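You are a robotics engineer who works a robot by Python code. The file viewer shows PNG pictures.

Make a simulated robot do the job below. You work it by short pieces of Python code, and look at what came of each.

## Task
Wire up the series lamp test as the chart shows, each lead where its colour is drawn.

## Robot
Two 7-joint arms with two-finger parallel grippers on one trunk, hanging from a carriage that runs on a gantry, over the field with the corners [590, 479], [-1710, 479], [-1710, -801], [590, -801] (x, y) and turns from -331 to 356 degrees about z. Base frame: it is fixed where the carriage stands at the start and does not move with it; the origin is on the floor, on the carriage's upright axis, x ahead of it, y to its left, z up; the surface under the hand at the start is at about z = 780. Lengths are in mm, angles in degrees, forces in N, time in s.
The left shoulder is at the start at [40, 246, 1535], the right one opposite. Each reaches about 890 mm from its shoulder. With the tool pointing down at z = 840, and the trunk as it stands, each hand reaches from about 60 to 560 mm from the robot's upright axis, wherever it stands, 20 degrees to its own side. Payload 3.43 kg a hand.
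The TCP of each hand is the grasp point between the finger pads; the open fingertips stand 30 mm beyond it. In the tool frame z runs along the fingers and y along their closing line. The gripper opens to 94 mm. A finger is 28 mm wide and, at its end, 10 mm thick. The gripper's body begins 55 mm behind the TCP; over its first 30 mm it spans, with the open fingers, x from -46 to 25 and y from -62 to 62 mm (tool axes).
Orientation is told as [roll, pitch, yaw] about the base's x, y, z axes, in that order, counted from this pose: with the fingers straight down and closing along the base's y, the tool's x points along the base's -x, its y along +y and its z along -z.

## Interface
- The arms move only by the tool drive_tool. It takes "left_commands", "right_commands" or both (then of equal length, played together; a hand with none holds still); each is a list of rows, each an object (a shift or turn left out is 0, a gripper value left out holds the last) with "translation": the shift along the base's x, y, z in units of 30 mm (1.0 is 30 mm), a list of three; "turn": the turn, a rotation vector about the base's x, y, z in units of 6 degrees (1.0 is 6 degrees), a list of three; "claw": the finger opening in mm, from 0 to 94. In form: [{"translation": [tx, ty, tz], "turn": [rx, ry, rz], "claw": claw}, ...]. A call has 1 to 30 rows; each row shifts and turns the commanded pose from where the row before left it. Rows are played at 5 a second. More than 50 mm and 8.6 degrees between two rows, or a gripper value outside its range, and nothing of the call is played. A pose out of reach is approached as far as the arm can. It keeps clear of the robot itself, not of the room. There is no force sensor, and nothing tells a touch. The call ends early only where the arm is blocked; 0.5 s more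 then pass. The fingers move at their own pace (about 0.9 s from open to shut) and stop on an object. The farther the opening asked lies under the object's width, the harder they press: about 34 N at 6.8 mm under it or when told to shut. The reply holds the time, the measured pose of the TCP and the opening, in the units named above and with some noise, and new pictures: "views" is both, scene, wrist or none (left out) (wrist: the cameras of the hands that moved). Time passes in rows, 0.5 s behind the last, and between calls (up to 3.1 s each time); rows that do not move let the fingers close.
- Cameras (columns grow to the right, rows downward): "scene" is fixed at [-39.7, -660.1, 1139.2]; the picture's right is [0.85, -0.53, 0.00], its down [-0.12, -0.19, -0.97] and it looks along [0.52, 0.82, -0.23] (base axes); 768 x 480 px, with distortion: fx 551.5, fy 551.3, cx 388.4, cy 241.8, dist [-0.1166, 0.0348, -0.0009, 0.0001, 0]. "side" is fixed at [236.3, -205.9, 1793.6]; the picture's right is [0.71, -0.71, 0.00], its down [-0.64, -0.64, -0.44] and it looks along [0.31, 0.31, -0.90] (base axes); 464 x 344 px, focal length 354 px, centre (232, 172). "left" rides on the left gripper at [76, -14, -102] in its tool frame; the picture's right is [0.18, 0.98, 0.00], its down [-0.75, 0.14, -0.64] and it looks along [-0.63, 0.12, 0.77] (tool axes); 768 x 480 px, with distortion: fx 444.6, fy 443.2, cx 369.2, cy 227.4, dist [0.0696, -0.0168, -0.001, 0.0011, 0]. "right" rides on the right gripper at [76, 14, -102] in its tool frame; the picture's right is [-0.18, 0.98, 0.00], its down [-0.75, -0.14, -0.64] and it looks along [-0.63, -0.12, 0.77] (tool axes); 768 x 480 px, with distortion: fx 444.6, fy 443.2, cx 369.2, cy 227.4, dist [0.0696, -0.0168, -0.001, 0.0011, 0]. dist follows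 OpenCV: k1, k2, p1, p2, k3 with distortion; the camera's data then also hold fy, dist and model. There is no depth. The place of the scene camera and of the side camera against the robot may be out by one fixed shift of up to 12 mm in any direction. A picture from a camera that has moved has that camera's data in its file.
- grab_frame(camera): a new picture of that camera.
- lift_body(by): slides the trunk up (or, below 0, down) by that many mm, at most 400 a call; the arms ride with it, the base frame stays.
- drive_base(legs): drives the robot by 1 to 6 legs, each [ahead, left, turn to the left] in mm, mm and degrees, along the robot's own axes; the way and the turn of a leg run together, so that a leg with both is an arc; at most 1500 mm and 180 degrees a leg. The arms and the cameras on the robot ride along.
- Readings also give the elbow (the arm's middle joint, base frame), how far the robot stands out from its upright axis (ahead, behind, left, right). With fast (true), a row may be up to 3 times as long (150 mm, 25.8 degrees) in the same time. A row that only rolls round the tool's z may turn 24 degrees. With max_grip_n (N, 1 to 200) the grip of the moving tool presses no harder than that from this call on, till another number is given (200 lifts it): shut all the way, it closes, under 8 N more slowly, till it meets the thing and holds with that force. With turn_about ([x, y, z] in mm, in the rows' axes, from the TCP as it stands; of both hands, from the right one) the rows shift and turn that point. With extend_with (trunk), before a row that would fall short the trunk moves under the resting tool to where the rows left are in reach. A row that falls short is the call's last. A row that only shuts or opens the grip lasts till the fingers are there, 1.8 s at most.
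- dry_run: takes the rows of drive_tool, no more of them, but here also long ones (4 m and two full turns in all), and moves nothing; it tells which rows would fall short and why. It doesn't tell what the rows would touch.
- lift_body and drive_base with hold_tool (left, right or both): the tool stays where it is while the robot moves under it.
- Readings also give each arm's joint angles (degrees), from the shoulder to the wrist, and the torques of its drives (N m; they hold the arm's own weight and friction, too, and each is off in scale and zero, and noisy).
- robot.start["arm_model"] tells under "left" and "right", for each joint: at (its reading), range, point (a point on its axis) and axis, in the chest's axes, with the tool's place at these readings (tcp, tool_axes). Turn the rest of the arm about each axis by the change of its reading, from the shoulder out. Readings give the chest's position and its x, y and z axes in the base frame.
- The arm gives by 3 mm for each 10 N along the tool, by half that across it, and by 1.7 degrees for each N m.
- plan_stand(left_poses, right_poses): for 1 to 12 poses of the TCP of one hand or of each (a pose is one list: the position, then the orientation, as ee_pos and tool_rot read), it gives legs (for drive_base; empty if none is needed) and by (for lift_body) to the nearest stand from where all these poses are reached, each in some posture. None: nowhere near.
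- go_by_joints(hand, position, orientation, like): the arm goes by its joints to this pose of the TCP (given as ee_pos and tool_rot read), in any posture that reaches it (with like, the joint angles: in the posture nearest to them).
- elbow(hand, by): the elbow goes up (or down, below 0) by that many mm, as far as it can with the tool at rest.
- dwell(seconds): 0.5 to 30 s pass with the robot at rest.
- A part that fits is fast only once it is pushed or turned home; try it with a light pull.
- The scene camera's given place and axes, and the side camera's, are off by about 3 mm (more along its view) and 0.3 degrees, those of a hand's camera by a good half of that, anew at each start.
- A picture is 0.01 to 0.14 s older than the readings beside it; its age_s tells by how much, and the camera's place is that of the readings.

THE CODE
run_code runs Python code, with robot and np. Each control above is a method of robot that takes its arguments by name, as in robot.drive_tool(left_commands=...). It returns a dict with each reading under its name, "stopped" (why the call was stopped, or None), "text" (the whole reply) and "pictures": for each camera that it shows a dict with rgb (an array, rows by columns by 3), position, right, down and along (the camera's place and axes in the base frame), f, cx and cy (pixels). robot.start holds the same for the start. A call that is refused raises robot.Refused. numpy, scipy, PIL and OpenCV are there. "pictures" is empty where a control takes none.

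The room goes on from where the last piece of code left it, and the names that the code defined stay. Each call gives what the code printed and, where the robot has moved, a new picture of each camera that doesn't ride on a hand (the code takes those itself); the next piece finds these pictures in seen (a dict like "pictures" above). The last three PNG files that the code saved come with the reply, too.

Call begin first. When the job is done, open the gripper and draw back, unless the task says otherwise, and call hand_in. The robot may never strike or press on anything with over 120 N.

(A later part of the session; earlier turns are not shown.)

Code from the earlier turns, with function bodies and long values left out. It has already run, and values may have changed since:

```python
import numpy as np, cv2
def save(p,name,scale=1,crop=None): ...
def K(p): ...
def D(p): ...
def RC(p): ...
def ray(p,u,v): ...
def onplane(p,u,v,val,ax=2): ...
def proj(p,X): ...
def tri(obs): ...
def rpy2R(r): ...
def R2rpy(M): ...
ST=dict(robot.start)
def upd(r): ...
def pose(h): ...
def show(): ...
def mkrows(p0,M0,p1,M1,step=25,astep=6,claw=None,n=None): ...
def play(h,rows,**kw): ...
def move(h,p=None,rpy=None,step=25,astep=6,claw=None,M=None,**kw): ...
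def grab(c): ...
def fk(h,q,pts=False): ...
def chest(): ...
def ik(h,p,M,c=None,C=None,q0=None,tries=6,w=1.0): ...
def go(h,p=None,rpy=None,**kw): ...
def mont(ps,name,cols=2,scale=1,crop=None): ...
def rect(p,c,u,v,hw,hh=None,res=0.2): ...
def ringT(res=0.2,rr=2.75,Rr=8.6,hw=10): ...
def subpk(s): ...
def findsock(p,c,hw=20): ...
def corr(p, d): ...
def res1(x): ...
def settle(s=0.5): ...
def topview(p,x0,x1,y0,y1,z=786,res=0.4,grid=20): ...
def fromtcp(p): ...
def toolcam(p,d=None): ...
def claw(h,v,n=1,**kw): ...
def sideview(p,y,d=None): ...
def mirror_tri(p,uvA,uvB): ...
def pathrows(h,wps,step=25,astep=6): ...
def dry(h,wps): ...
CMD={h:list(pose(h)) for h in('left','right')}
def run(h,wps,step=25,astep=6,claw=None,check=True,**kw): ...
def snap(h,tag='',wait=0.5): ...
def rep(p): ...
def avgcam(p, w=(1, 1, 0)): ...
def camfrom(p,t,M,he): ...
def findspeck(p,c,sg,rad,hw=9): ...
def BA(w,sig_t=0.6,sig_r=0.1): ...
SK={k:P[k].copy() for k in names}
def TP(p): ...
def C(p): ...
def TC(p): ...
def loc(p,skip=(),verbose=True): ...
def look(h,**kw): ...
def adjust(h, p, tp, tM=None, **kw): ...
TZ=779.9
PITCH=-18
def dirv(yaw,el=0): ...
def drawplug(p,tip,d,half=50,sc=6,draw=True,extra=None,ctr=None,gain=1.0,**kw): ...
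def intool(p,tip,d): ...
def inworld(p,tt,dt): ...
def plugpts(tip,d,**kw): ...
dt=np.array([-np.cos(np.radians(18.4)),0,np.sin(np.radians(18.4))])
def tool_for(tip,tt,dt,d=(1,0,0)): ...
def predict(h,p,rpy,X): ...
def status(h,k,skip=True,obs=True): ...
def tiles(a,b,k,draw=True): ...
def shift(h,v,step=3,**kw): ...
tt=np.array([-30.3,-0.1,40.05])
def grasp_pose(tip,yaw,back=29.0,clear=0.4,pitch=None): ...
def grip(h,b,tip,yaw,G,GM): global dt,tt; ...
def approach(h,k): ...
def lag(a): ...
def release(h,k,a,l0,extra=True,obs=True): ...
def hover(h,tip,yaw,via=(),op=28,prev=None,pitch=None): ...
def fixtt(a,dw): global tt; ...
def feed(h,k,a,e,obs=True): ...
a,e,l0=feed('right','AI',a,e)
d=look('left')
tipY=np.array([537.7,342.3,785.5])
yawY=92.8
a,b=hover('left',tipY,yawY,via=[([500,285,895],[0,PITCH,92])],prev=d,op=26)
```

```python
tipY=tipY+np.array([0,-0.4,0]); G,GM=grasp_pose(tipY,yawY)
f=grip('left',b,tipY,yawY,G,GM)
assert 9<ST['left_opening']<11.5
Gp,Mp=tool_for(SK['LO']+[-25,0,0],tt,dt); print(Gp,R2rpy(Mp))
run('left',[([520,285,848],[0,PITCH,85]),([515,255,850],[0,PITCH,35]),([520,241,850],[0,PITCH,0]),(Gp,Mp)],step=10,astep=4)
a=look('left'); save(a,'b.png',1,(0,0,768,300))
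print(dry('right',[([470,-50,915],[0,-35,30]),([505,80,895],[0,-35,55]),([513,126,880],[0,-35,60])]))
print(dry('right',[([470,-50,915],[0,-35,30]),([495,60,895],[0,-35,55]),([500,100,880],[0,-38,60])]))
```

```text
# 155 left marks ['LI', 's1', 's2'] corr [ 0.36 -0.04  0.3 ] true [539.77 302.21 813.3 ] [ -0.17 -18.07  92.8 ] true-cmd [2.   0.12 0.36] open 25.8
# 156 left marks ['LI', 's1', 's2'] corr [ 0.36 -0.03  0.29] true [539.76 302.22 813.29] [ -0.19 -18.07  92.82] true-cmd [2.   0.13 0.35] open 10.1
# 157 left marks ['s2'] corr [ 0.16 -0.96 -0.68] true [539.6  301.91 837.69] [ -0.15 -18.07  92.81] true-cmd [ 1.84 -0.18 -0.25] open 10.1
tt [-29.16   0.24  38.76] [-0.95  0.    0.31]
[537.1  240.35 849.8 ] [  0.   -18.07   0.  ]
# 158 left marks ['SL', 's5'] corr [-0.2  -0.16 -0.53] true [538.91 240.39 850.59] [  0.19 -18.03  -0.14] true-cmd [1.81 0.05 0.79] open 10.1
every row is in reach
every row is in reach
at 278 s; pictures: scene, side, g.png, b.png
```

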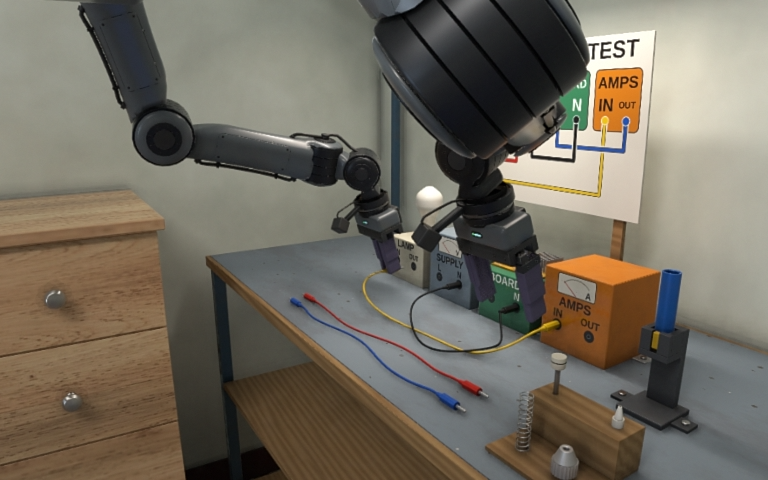

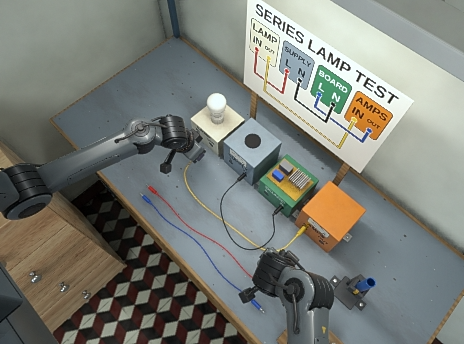

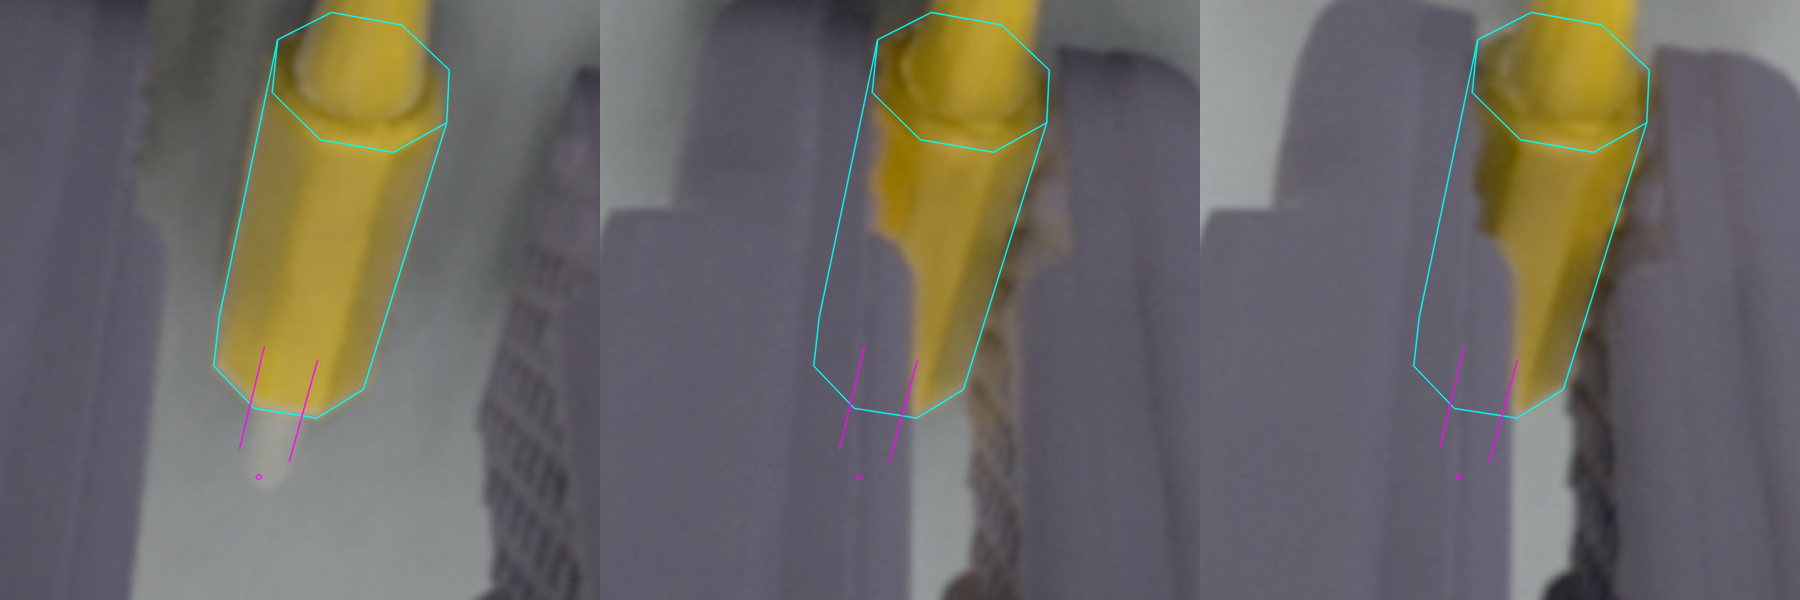

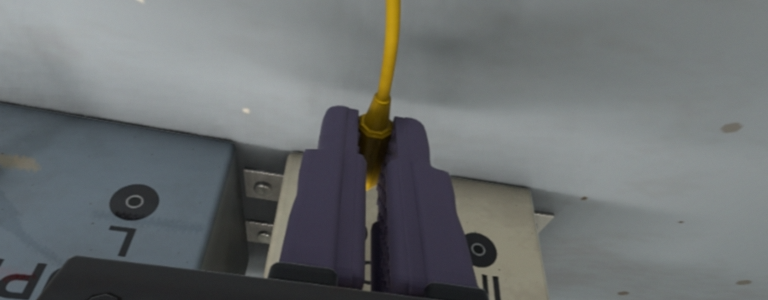

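```python
run('right',[([470,-50,915],[0,-35,30]),([505,80,895],[0,-35,55]),([513,126,880],[0,-35,60])],claw=80)
def approach(h,k):
    a,b,e=status(h,k,obs=False)
    t,M=a['T']; Gp,Mp=tool_for(SK[k]+[-7,0,0],tt,dt); adjust(h,a,Gp,Mp,step=5,check=False)
    a,b,e=status(h,k); T=tiles(a,b,k)
    shift(h,np.r_[-3-e[0],-0.7*e[1:]]); a,b,e=status(h,k); T+=tiles(a,b,k); print(b['marks'])
    mont(T,'a.png',3); return a,b,e
a,b,e=approach('left','LO'); show()
```

```text
# 159 ['SL', 's5'] tip-sock [-23.3   -0.12   0.68] dir(deg) [-0.07 -0.04] true-cmd [ 1.72 -0.16  0.71] open 10.1
# 160 ['LI', 'SL', 's5'] tip-sock [-6.29 -0.58 -0.11] dir(deg) [-0.14 -0.02] true-cmd [ 2.44 -0.7   0.62] open 10.1
# 162 ['LI', 'SL', 's5'] tip-sock [-3.12 -0.08 -0.4 ] dir(deg) [-0.08 -0.09] true-cmd [ 2.34 -0.66  0.3 ] open 10.1
['s2', 's5']
left [558.6, 239.3, 849.9] [0.1, -18.0, -0.1] 10.1 q [15.4, 10.8, -12.0, 69.0, -21.8, -62.4, 32.1] elb [158.8, 304.1, 1111.8]
right [515.0, 127.2, 879.2] [0.1, -35.1, 59.8] 80.5 q [44.6, 2.5, -78.1, 55.6, -30.7, -22.2, 50.1] elb [284.6, -232.9, 1189.8]
t 284.7 chest [0.1, 0.4, 1428.1] [-0.5, 2.4, -0.2]
at 285 s; pictures: scene, side, a.png
```

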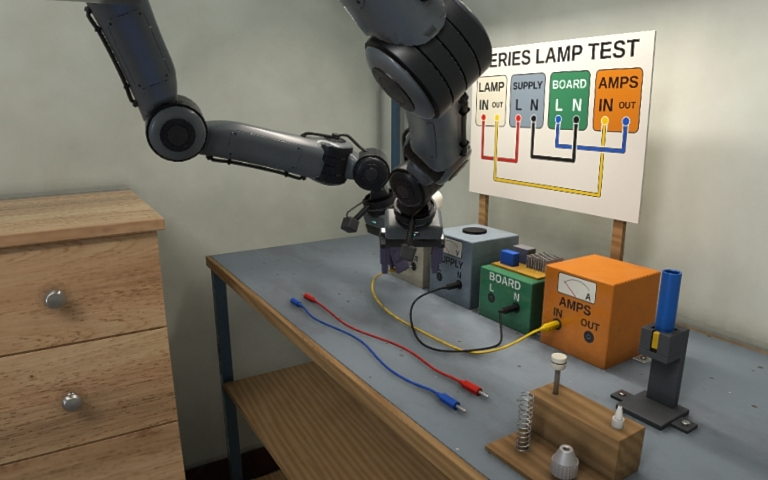

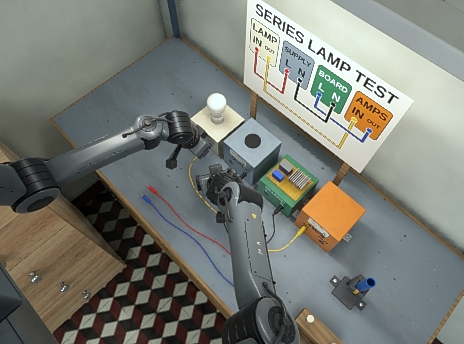

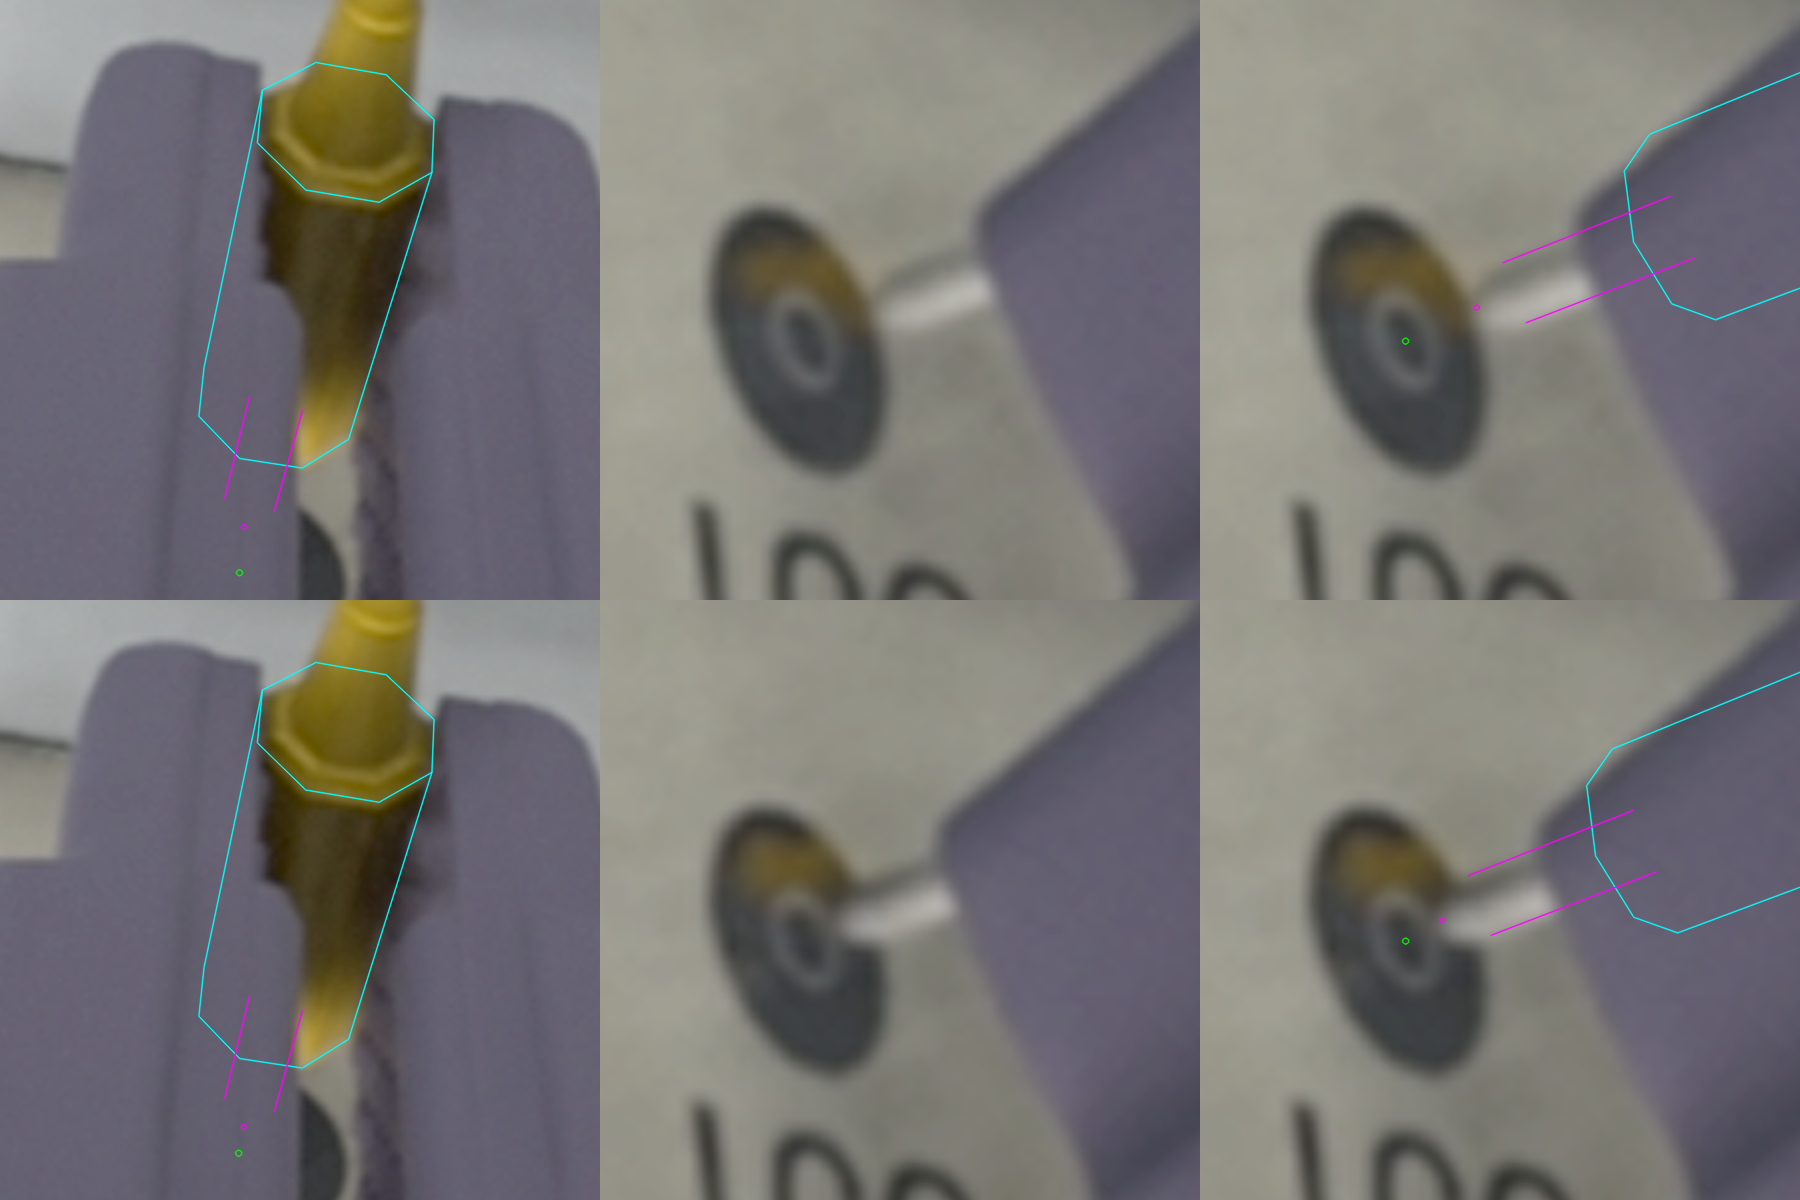

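```python
fixtt(a,[0,0,0.15]); e=inworld(a,tt,dt)[0]-SK['LO']
a,e,l0=feed('left','LO',a,e)
```

```text
# 164 ['LI', 'SL', 's5'] tip-sock [-1.1   0.47  0.42] dir(deg) [-0.07 -0.1 ] true-cmd [ 2.75 -0.18  0.82] open 10.1
# 165 ['LI', 'SL', 's5'] tip-sock [-1.11  0.53  0.38] dir(deg) [-0.07 -0.1 ] true-cmd [2.74 0.19 1.05] open 10.1
# 166 ['LI', 'SL', 's5'] tip-sock [-1.79 -0.36 -0.7 ] dir(deg) [-0.09 -0.04] true-cmd [ 2.03 -0.34  0.17] open 10.1
# 167 ['LI', 'SL', 's5'] tip-sock [-1.15  0.5   0.22] dir(deg) [-0.1  -0.05] true-cmd [2.39 0.29 0.64] open 10.1
# 168 ['LI', 'SL', 's5'] tip-sock [-1.8  -0.41 -0.88] dir(deg) [-0.08 -0.08] true-cmd [ 1.76 -0.31 -0.29] open 10.1
# 169 ['LI', 'SL', 's5'] tip-sock [ 4.29 -0.07 -0.03] dir(deg) [-0.1  -0.06] true-cmd [ 2.34 -0.16  0.1 ] open 10.1
# 171 ['LI', 'SL', 's5'] tip-sock [ 8.44 -0.15 -0.07] dir(deg) [ 0.07 -0.16] true-cmd [ 0.82 -0.45  0.11] open 10.1
# 172 ['LI', 'SL', 's5'] tip-sock [ 9.88 -0.14 -0.05] dir(deg) [ 0.1  -0.23] true-cmd [ 0.3  -0.46  0.19] open 10.1
   lag 1.5
# 173 ['LI', 'SL', 's5'] tip-sock [10.86 -0.13 -0.06] dir(deg) [ 0.13 -0.07] true-cmd [-0.79 -0.39  0.07] open 10.1
   lag 2.6
# 174 ['LI', 'SL', 's5'] tip-sock [11.49 -0.11 -0.08] dir(deg) [ 0.07 -0.35] true-cmd [-2.04 -0.31  0.23] open 10.1
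   lag 3.8
# 175 ['LI', 'SL', 's5'] tip-sock [12.35 -0.12 -0.1 ] dir(deg) [ 0.14 -0.57] true-cmd [-3.06 -0.29  0.36] open 10.1
   lag 4.8
# 176 ['LI', 'SL', 's5'] tip-sock [15.37 -0.11 -0.1 ] dir(deg) [ 0.2  -0.38] true-cmd [-1.63 -0.34  0.24] open 10.1
   lag 3.4
# 177 ['LI', 'SL', 's5'] tip-sock [16.56 -0.1  -0.13] dir(deg) [ 0.23 -0.37] true-cmd [-1.95 -0.38  0.2 ] open 10.1
   lag 3.7
# 178 ['LI', 'SL', 's5'] tip-sock [16.71 -0.11 -0.15] dir(deg) [ 0.18 -0.41] true-cmd [-3.28 -0.36  0.2 ] open 10.1
   lag 5.0
# 179 ['LI', 'SL', 's5'] tip-sock [16.72 -0.1  -0.16] dir(deg) [ 0.17 -0.41] true-cmd [-3.27 -0.34  0.2 ] open 10.1
at 301 s; pictures: scene, side, a.png
```

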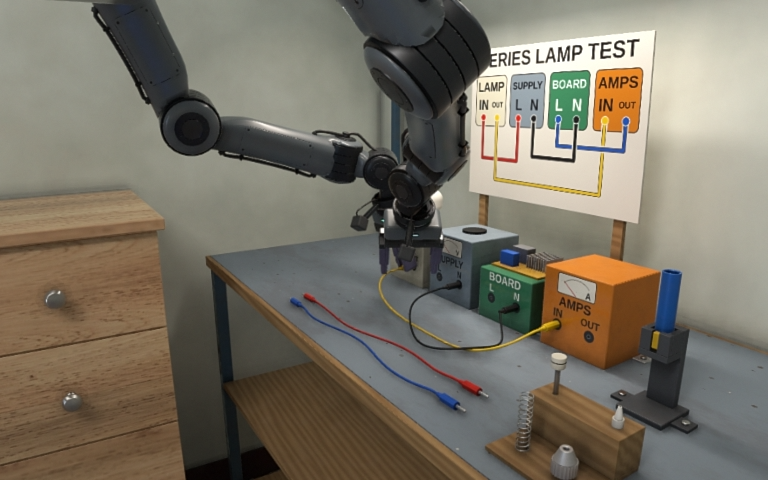

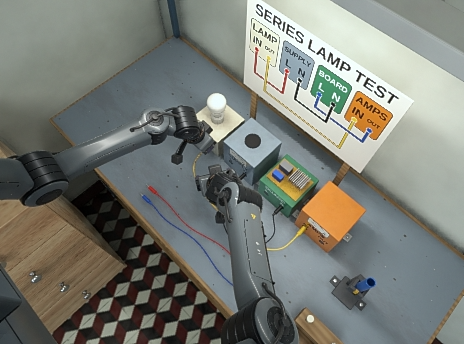

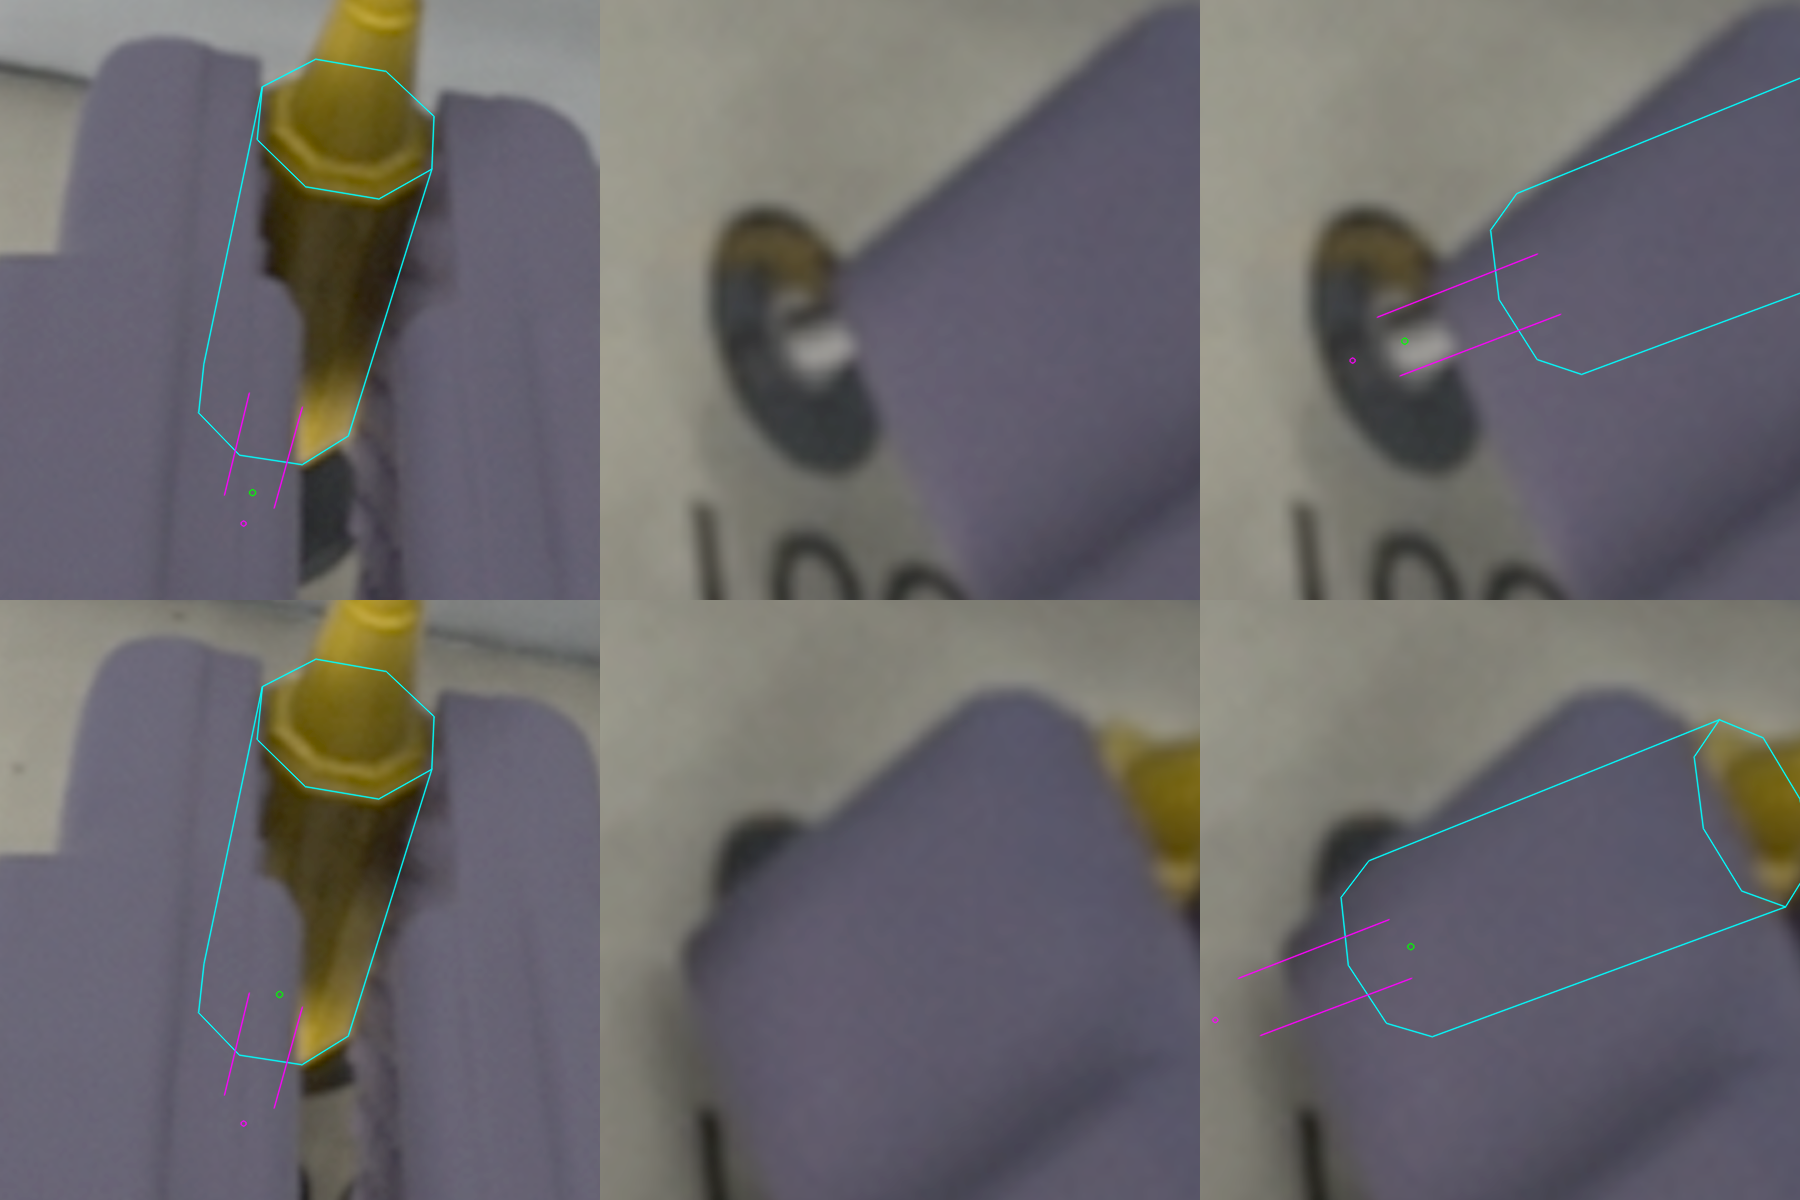

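```python
a,b=release('left','LO',a,l0+0.3,extra=False); lo=a
run('right',[([480,20,915],[0,-30,35]),([440,-120,920],[0,-20,0])],claw=70)
print('SL by right:',dry('right',[([500,100,880],[0,PITCH,0]),([535,152,850],[0,PITCH,0]),([582,152,850],[0,PITCH,0])]))
run('right',[([400,-110,890],[0,-12,-85])]); dR=look('right')
run('left',[([510,240,915],None),([450,230,910],[0,-15,45]),([375,200,890],[0,-12,85])],claw=70); dL=look('left'); show()
mont([dL,dR],'b.png',1,1,(0,0,768,300))
mont([topview(C(dL),300,440,190,330,z=785.5,res=0.15,grid=10),topview(C(dR),310,450,-250,-110,z=785.5,res=0.15,grid=10)],'c.png',2)
```

```text
# 181 ['LI', 'SL', 's5'] tip-sock [16.68 -0.13 -0.04] dir(deg) [0.24 0.14] true-cmd [ 4.45 -0.36 -0.07] open 10.1
moved under pull -0.0385593154567232 pull lag 2.395854461603972
# 182 ['LI', 'SL', 's5'] tip-sock [16.67 -0.12 -0.03] dir(deg) [0.18 0.06] true-cmd [ 1.59 -0.32 -0.  ] open 10.1
# 183 left marks ['LI', 'SL'] corr [-0.24 -0.89  0.31] true [567.01 239.84 884.99] [ -0.07 -18.15   0.22] true-cmd [ 1.85 -0.63 -0.59] open 26.1
# 184 right marks ['LI', 's1', 's2', 's5'] corr [ 0.25 -0.51  0.38] true [514.39 126.8  878.79] [  0.04 -35.06  59.89] true-cmd [ 1.39  0.8  -1.21] open 80.5
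SL by right: right hand would fall short: row 2, 3 (row 2: the arm would meet the robot's body; short by 25.0 mm and 0.0 degrees; the last pose is in reach with the trunk moved by -250.0 mm; with extend_with the robot looks for a place from which the rows are in reach)
# 185 right marks ['s6', 's7', 's9', 's10', 's11'] corr [ 0.84 -0.12 -0.24] true [ 400.79 -109.29  887.81] [ -0.12 -11.91 -85.25] true-cmd [ 0.79  0.71 -2.19] open 70.4
# 186 left marks ['s1', 's3', 's4'] corr [-0.5   0.05 -0.63] true [378.23 199.58 890.36] [ -0.1  -12.03  85.23] true-cmd [ 3.23 -0.42  0.36] open 69.7
left [377.9, 199.8, 890.8] [-0.1, -12.1, 85.2] 69.7 q [-1.9, 16.1, -30.8, 100.6, 19.2, -96.3, 97.7] elb [56.6, 323.9, 1100.1]
right [400.3, -110.4, 887.5] [-0.1, -11.9, -85.1] 70.4 q [5.5, 4.7, -26.6, 89.8, -31.4, -98.4, 142.6] elb [100.6, -263.9, 1096.8]
t 318.5 chest [-1.1, -0.8, 1427.3] [-0.5, 2.4, -0.2]
at 318 s; pictures: scene, side, a.png, b.png, c.png
```

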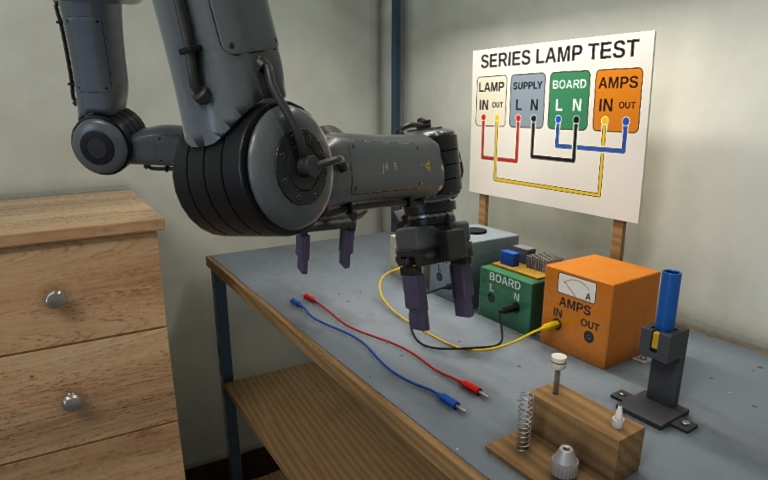

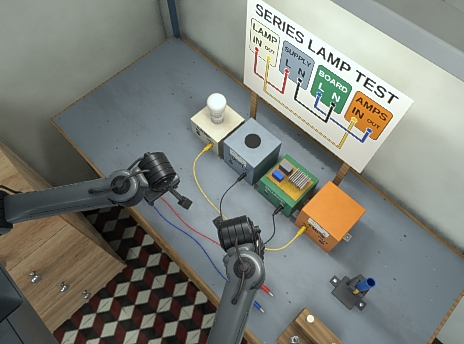

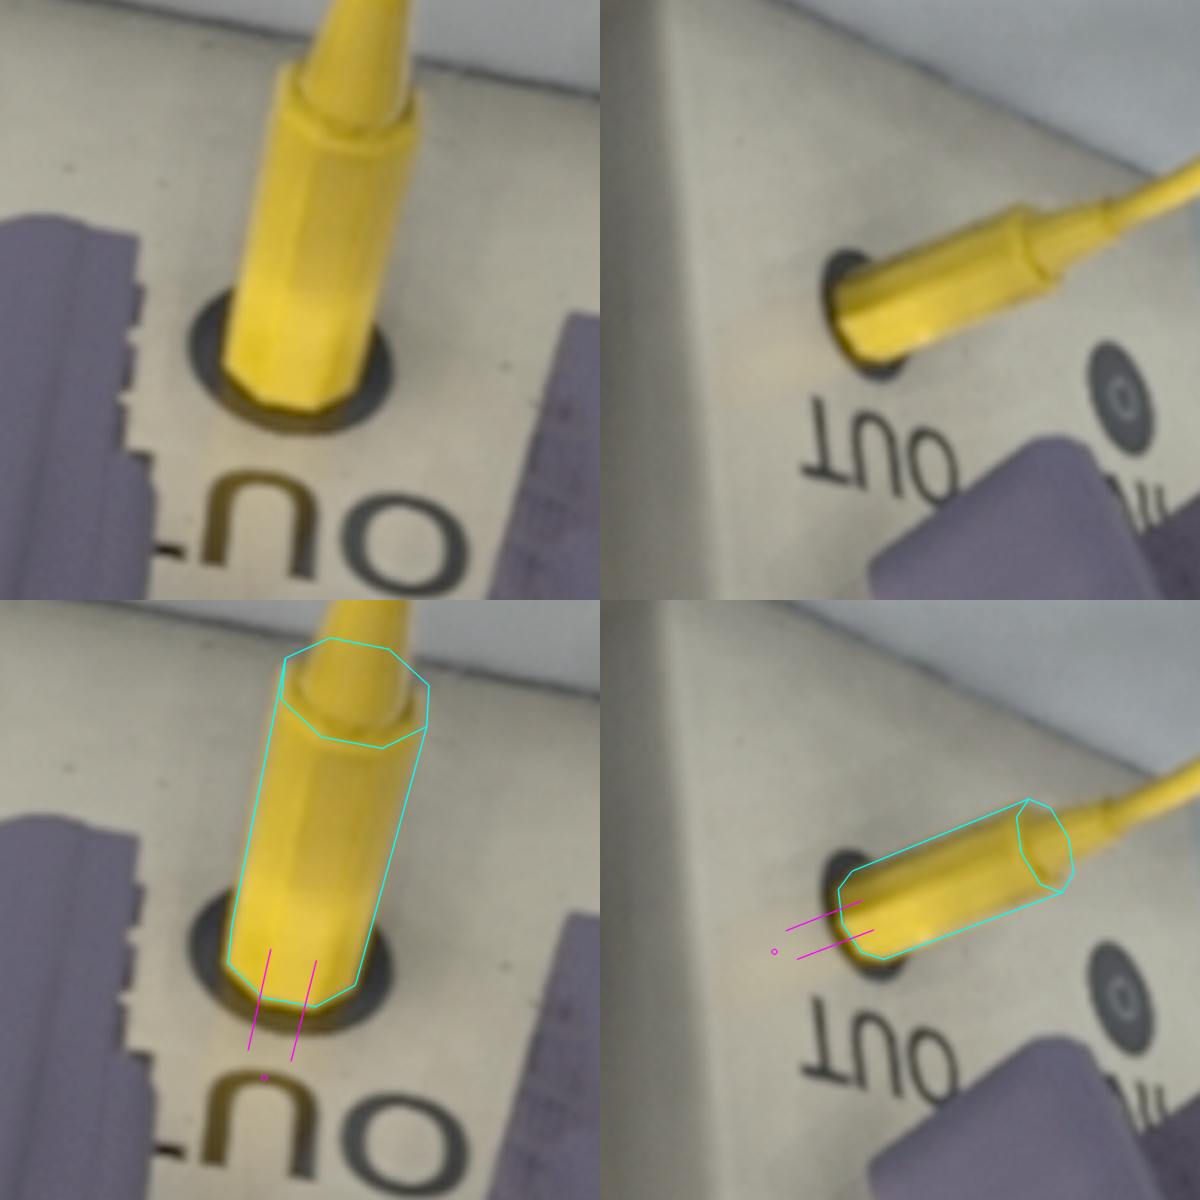

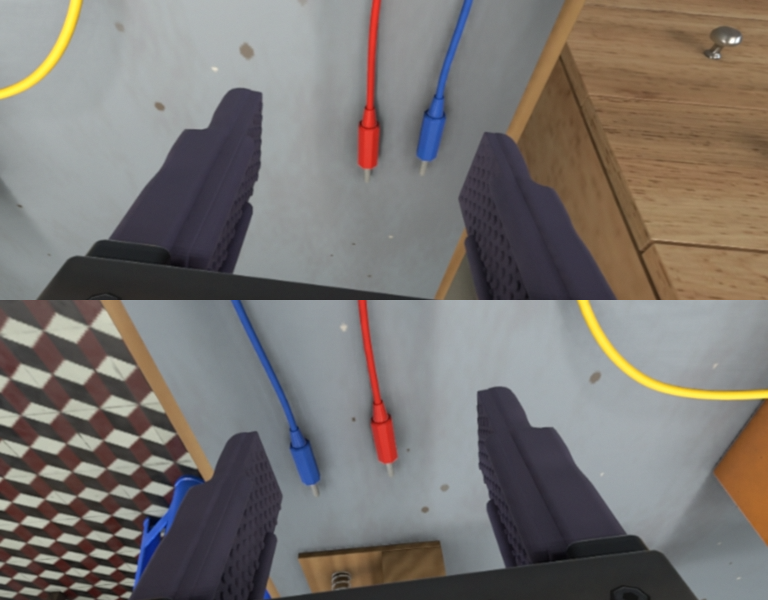

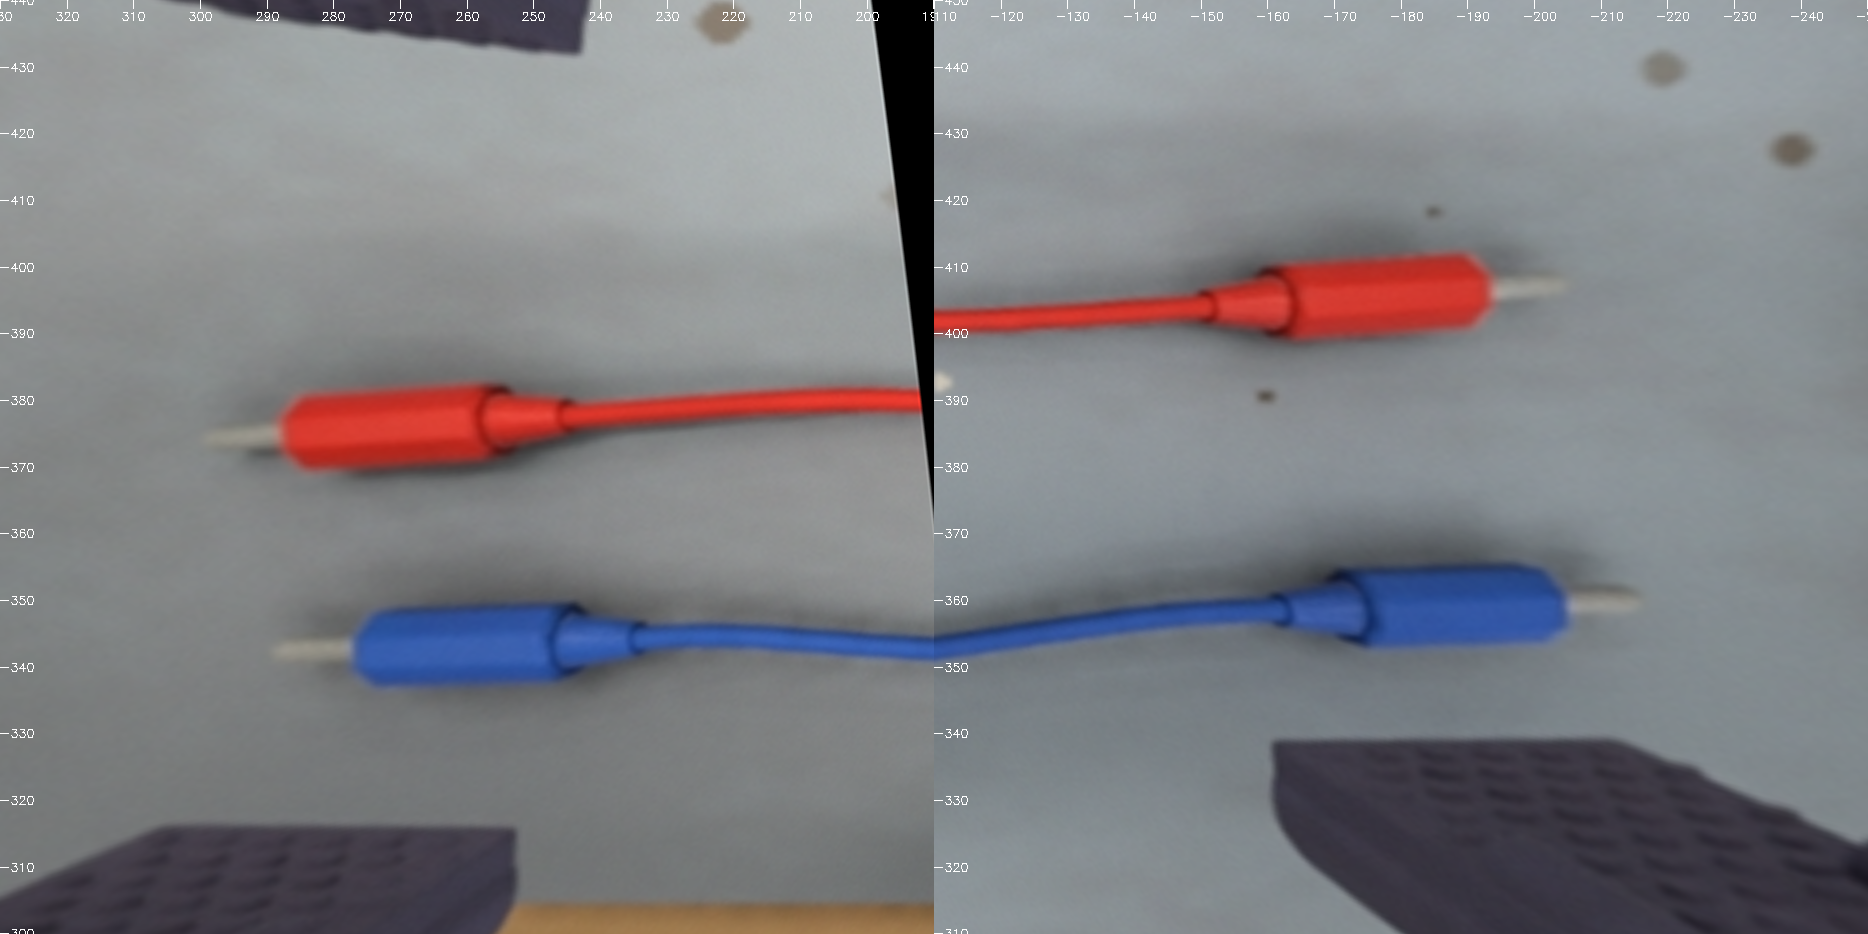

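```python
tipRL=np.array([374.2,299.6,785.5]); yawRL=93.8
tipRR=np.array([407.0,-204.8,785.5]); yawRR=-87.0
def grasp_pose(tip,yaw,back=29.5,clear=0.4,pitch=None):
    d=dirv(yaw); M=rpy2R([0,PITCH if pitch is None else pitch,yaw])
    rc=np.array([tip[0],tip[1],TZ+clear])-(16+back)*d
    return rc-M@np.array([14,0,30.]),M
aL,bL=hover('left',tipRL,yawRL,op=22)
aR,bR=hover('right',tipRR,yawRR,op=26); show()
mont([drawplug(C(x),tipRL,dirv(yawRL),half=65,sc=5,gain=1.3) for x in(dL,aL,bL)]+[drawplug(C(x),tipRR,dirv(yawRR),half=65,sc=5,gain=1.3) for x in(dR,aR,bR)],'a.png',3)
mont([bL,bR],'b.png',2,1,(0,0,768,300))
```

```text
# 187 left marks ['s2'] corr [-0.14  0.11  0.05] true [380.23 258.46 848.33] [ -0.02 -17.66  94.04] true-cmd [3.28 0.23 0.18] open 21.5
# 188 left marks ['s2'] corr [-0.39  0.07 -0.08] true [376.96 256.54 825.01] [  0.08 -18.31  93.52] true-cmd [ 3.29 -1.47  0.02] open 21.5
# 189 right marks ['s9'] corr [-0.12 -0.47  0.46] true [ 406.06 -161.65  846.27] [ -0.03 -17.99 -87.44] true-cmd [ 1.23  1.75 -1.89] open 26.2
# 190 right marks ['s9'] corr [-0.22 -0.05 -0.15] true [ 405.22 -163.8   824.6 ] [ -0.02 -17.95 -86.98] true-cmd [ 1.61  1.35 -2.45] open 26.2
left [375.3, 256.3, 824.5] [0.1, -18.3, 93.5] 21.5 q [-0.8, 17.4, -30.8, 87.8, 22.5, -88.4, 101.9] elb [62.8, 334.0, 1098.2]
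right [404.5, -164.0, 825.2] [0.0, -17.9, -87.0] 26.2 q [10.2, 12.6, -34.6, 78.8, -30.6, -89.1, 149.5] elb [124.6, -302.6, 1102.7]
t 327.0 chest [-1.1, -0.8, 1427.1] [-0.5, 2.4, -0.2]
at 327 s; pictures: scene, side, a.png, b.png
```

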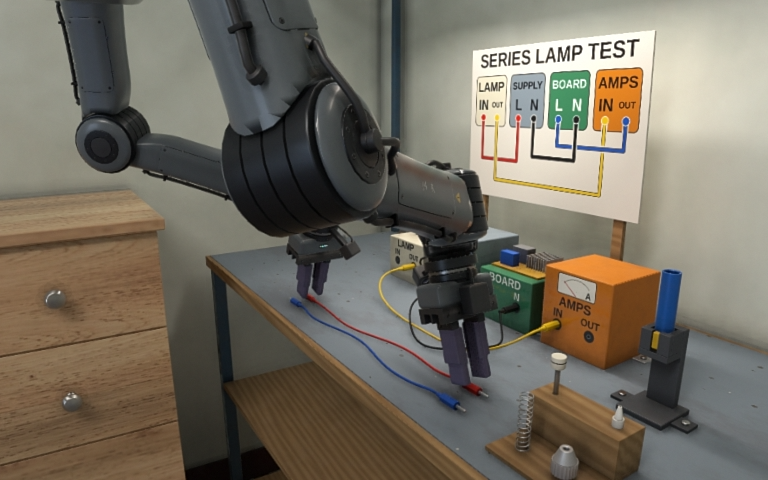

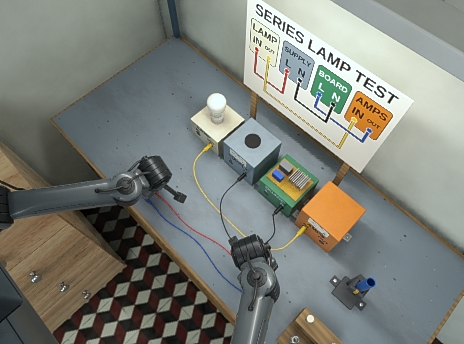

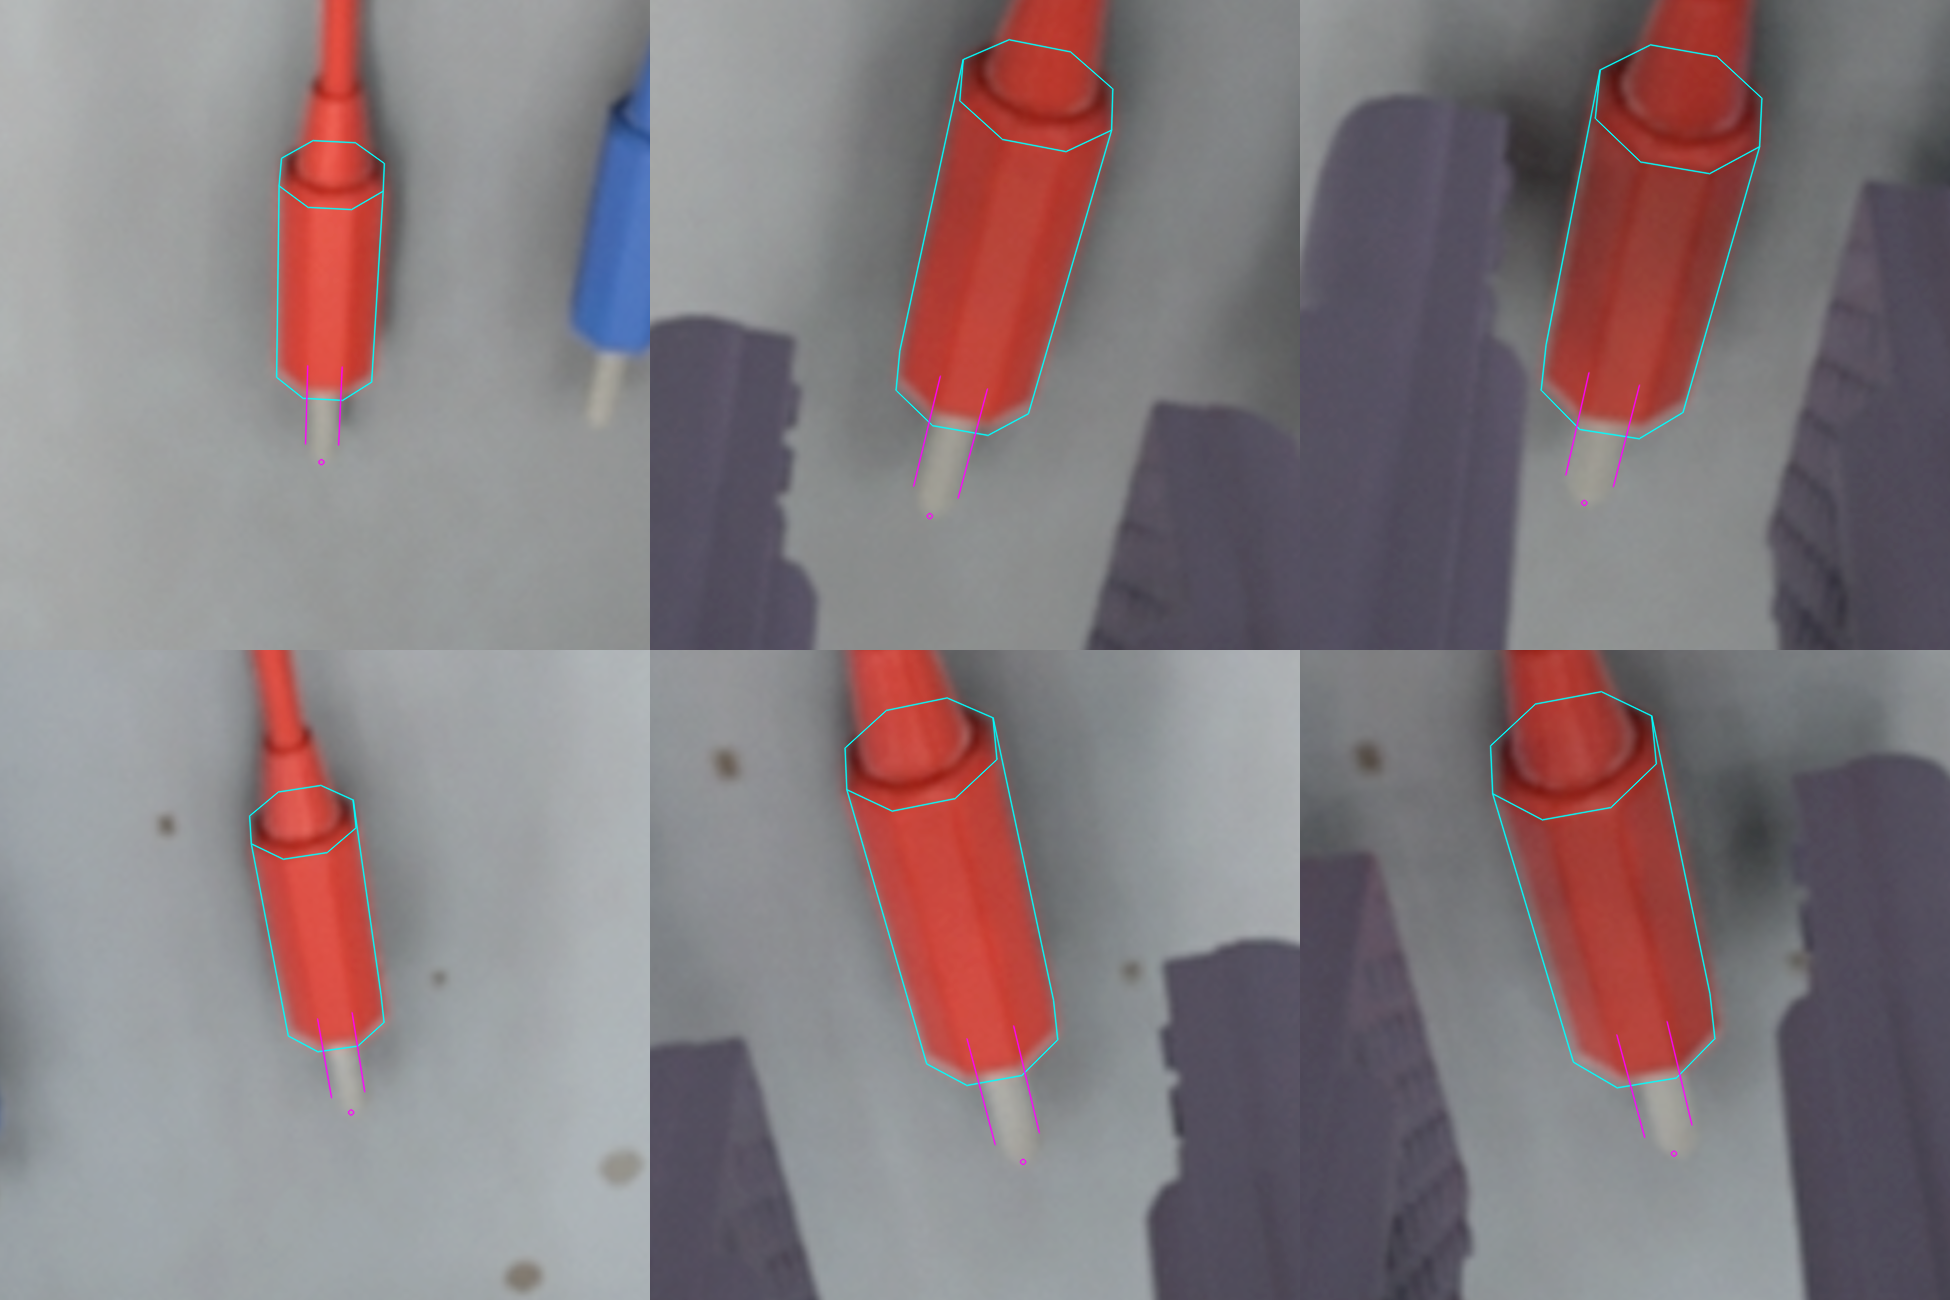

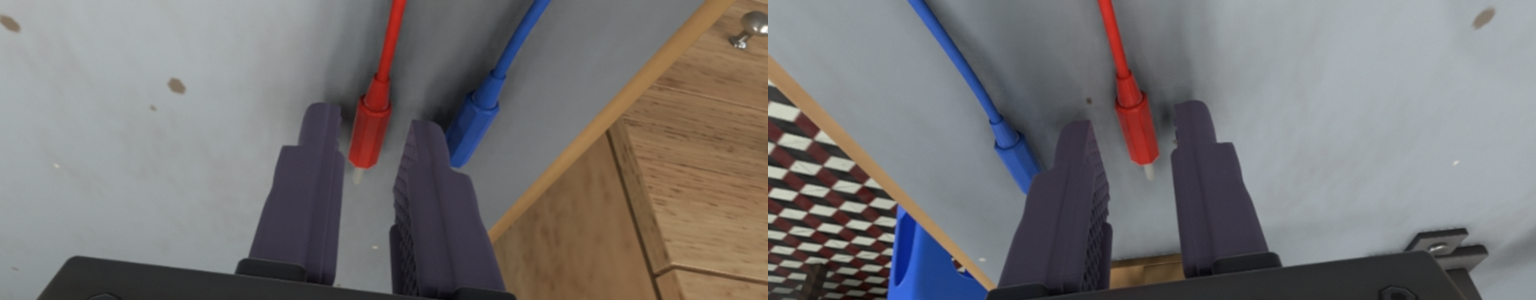

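```python
HT={}
def grip2(h,b,tip,yaw):
    G,GM=grasp_pose(tip,yaw); adjust(h,b,G,GM,step=4); c=look(h)
    ez=c['T'][0][2]-G[2]
    if abs(ez)>0.6: shift(h,[0,0,-0.8*ez]); c=look(h)
    claw(h,0,2); e=look(h)
    t_,d_=intool(c,tip,dirv(yaw)); print('tt',t_,d_); t_[1]=0; d_[1]=0; d_/=np.linalg.norm(d_); HT[h]=[t_,d_]
    assert 9<ST[h+'_opening']<11.5
    return c,e
def run2(wl,wr,step=12,astep=5):
    rows={'left':[],'right':[]}; big={'left':[],'right':[]}; cur={h:list(CMD[h]) for h in rows}
    for pair in zip(wl,wr):
        tg={};n=1
        for h,(p,r) in zip(('left','right'),pair):
            p1=cur[h][0] if p is None else np.array(p,float); M1=cur[h][1] if r is None else (r if np.ndim(r)==2 else rpy2R(r)); tg[h]=[p1,M1]
            n=max(n,len(mkrows(*cur[h],p1,M1,step,astep)))
        for h in rows:
            rows[h]+=mkrows(*cur[h],*tg[h],n=n); big[h]+=mkrows(*cur[h],*tg[h],n=2); cur[h]=tg[h]
    t=robot.dry_run(left_commands=big['left'],right_commands=big['right'])['text']
    if 'every row is in reach' not in t: print('DRY',t); raise RuntimeError('not reachable')
    for i in range(0,len(rows['left']),30):
        r=upd(robot.drive_tool(left_commands=rows['left'][i:i+30],right_commands=rows['right'][i:i+30]))
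        ls=[l for l in r['text'].split('\n') if 'reach' in l or 'block' in l or 'short' in l]
        if ls or r.get('stopped'):
            print(ls)
            for h in rows: CMD[h]=list(pose(h))
            raise RuntimeError('stopped')
    for h in rows: CMD[h]=cur[h]
tipRL=tipRL-0.6*dirv(yawRL); tipRR=tipRR-0.4*dirv(yawRR)
cL,eL=grip2('left',bL,tipRL,yawRL); cR,eR=grip2('right',bR,tipRR,yawRR)
run2([(CMD['left'][0]+[0,-3,30],None),([410,255,880],[0,PITCH,75]),([485,260,882],[0,PITCH,25])],
     [(CMD['right'][0]+[0,3,30],None),([425,-140,880],[0,PITCH,-70]),([490,-70,882],[0,PITCH,-25])])
fL=look('left');fR=look('right')
mont([drawplug(C(x),*inworld(x,*HT[x['h']]),half=60,sc=5,gain=1.5) for x in(cL,eL,fL,cR,eR,fR)],'a.png',3); show()
```

```text
# 191 left marks ['s2'] corr [-0.14 -0.38 -0.47] true [377.48 258.52 813.31] [  0.   -17.86  93.93] true-cmd [ 3.79 -0.59  0.17] open 21.5
# 192 left marks ['s2'] corr [-0.15 -0.35 -0.44] true [377.47 258.54 813.22] [  0.   -17.86  93.93] true-cmd [ 3.78 -0.57  0.09] open 9.8
tt [-30.13   0.45  38.92] [-0.95 -0.    0.31]
# 193 right marks ['s9'] corr [ 0.19  0.26 -0.18] true [ 404.55 -162.71  814.2 ] [ -0.09 -17.96 -86.94] true-cmd [ 1.35  1.64 -1.41] open 26.2
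# 194 right marks ['s9'] corr [0.29 0.17 0.06] true [ 404.56 -163.01  813.05] [ -0.07 -17.97 -86.89] true-cmd [ 1.36  1.34 -1.73] open 26.2
# 195 right marks ['s9'] corr [0.5  0.2  0.26] true [ 404.93 -162.64  813.  ] [ -0.06 -17.97 -86.89] true-cmd [ 1.73  1.72 -1.78] open 9.9
tt [-30.94   0.22  38.99] [-0.95 -0.    0.31]
# 196 left marks ['s5'] corr [ 0.08 -0.56  0.12] true [489.25 259.19 882.25] [  0.29 -17.97  25.3 ] true-cmd [ 4.25 -0.81  0.25] open 9.8
# 197 right marks ['BL', 's6', 's9'] corr [-0.65  0.03 -0.19] true [491.33 -68.98 878.99] [ -0.04 -18.   -25.07] true-cmd [ 1.33  1.02 -3.01] open 9.9
left [490.0, 260.0, 881.7] [0.3, -18.0, 25.3] 9.8 q [3.7, 15.8, -14.2, 89.8, -16.9, -75.1, 57.9] elb [90.2, 333.1, 1103.6]
right [491.8, -69.0, 878.9] [0.0, -18.0, -25.1] 9.9 q [28.5, 12.0, -50.9, 74.1, -46.8, -73.5, 118.0] elb [218.3, -291.2, 1142.1]
t 339.1 chest [-1.1, -0.8, 1427.5] [-0.5, 2.4, -0.2]
at 339 s; pictures: scene, side, a.png
```

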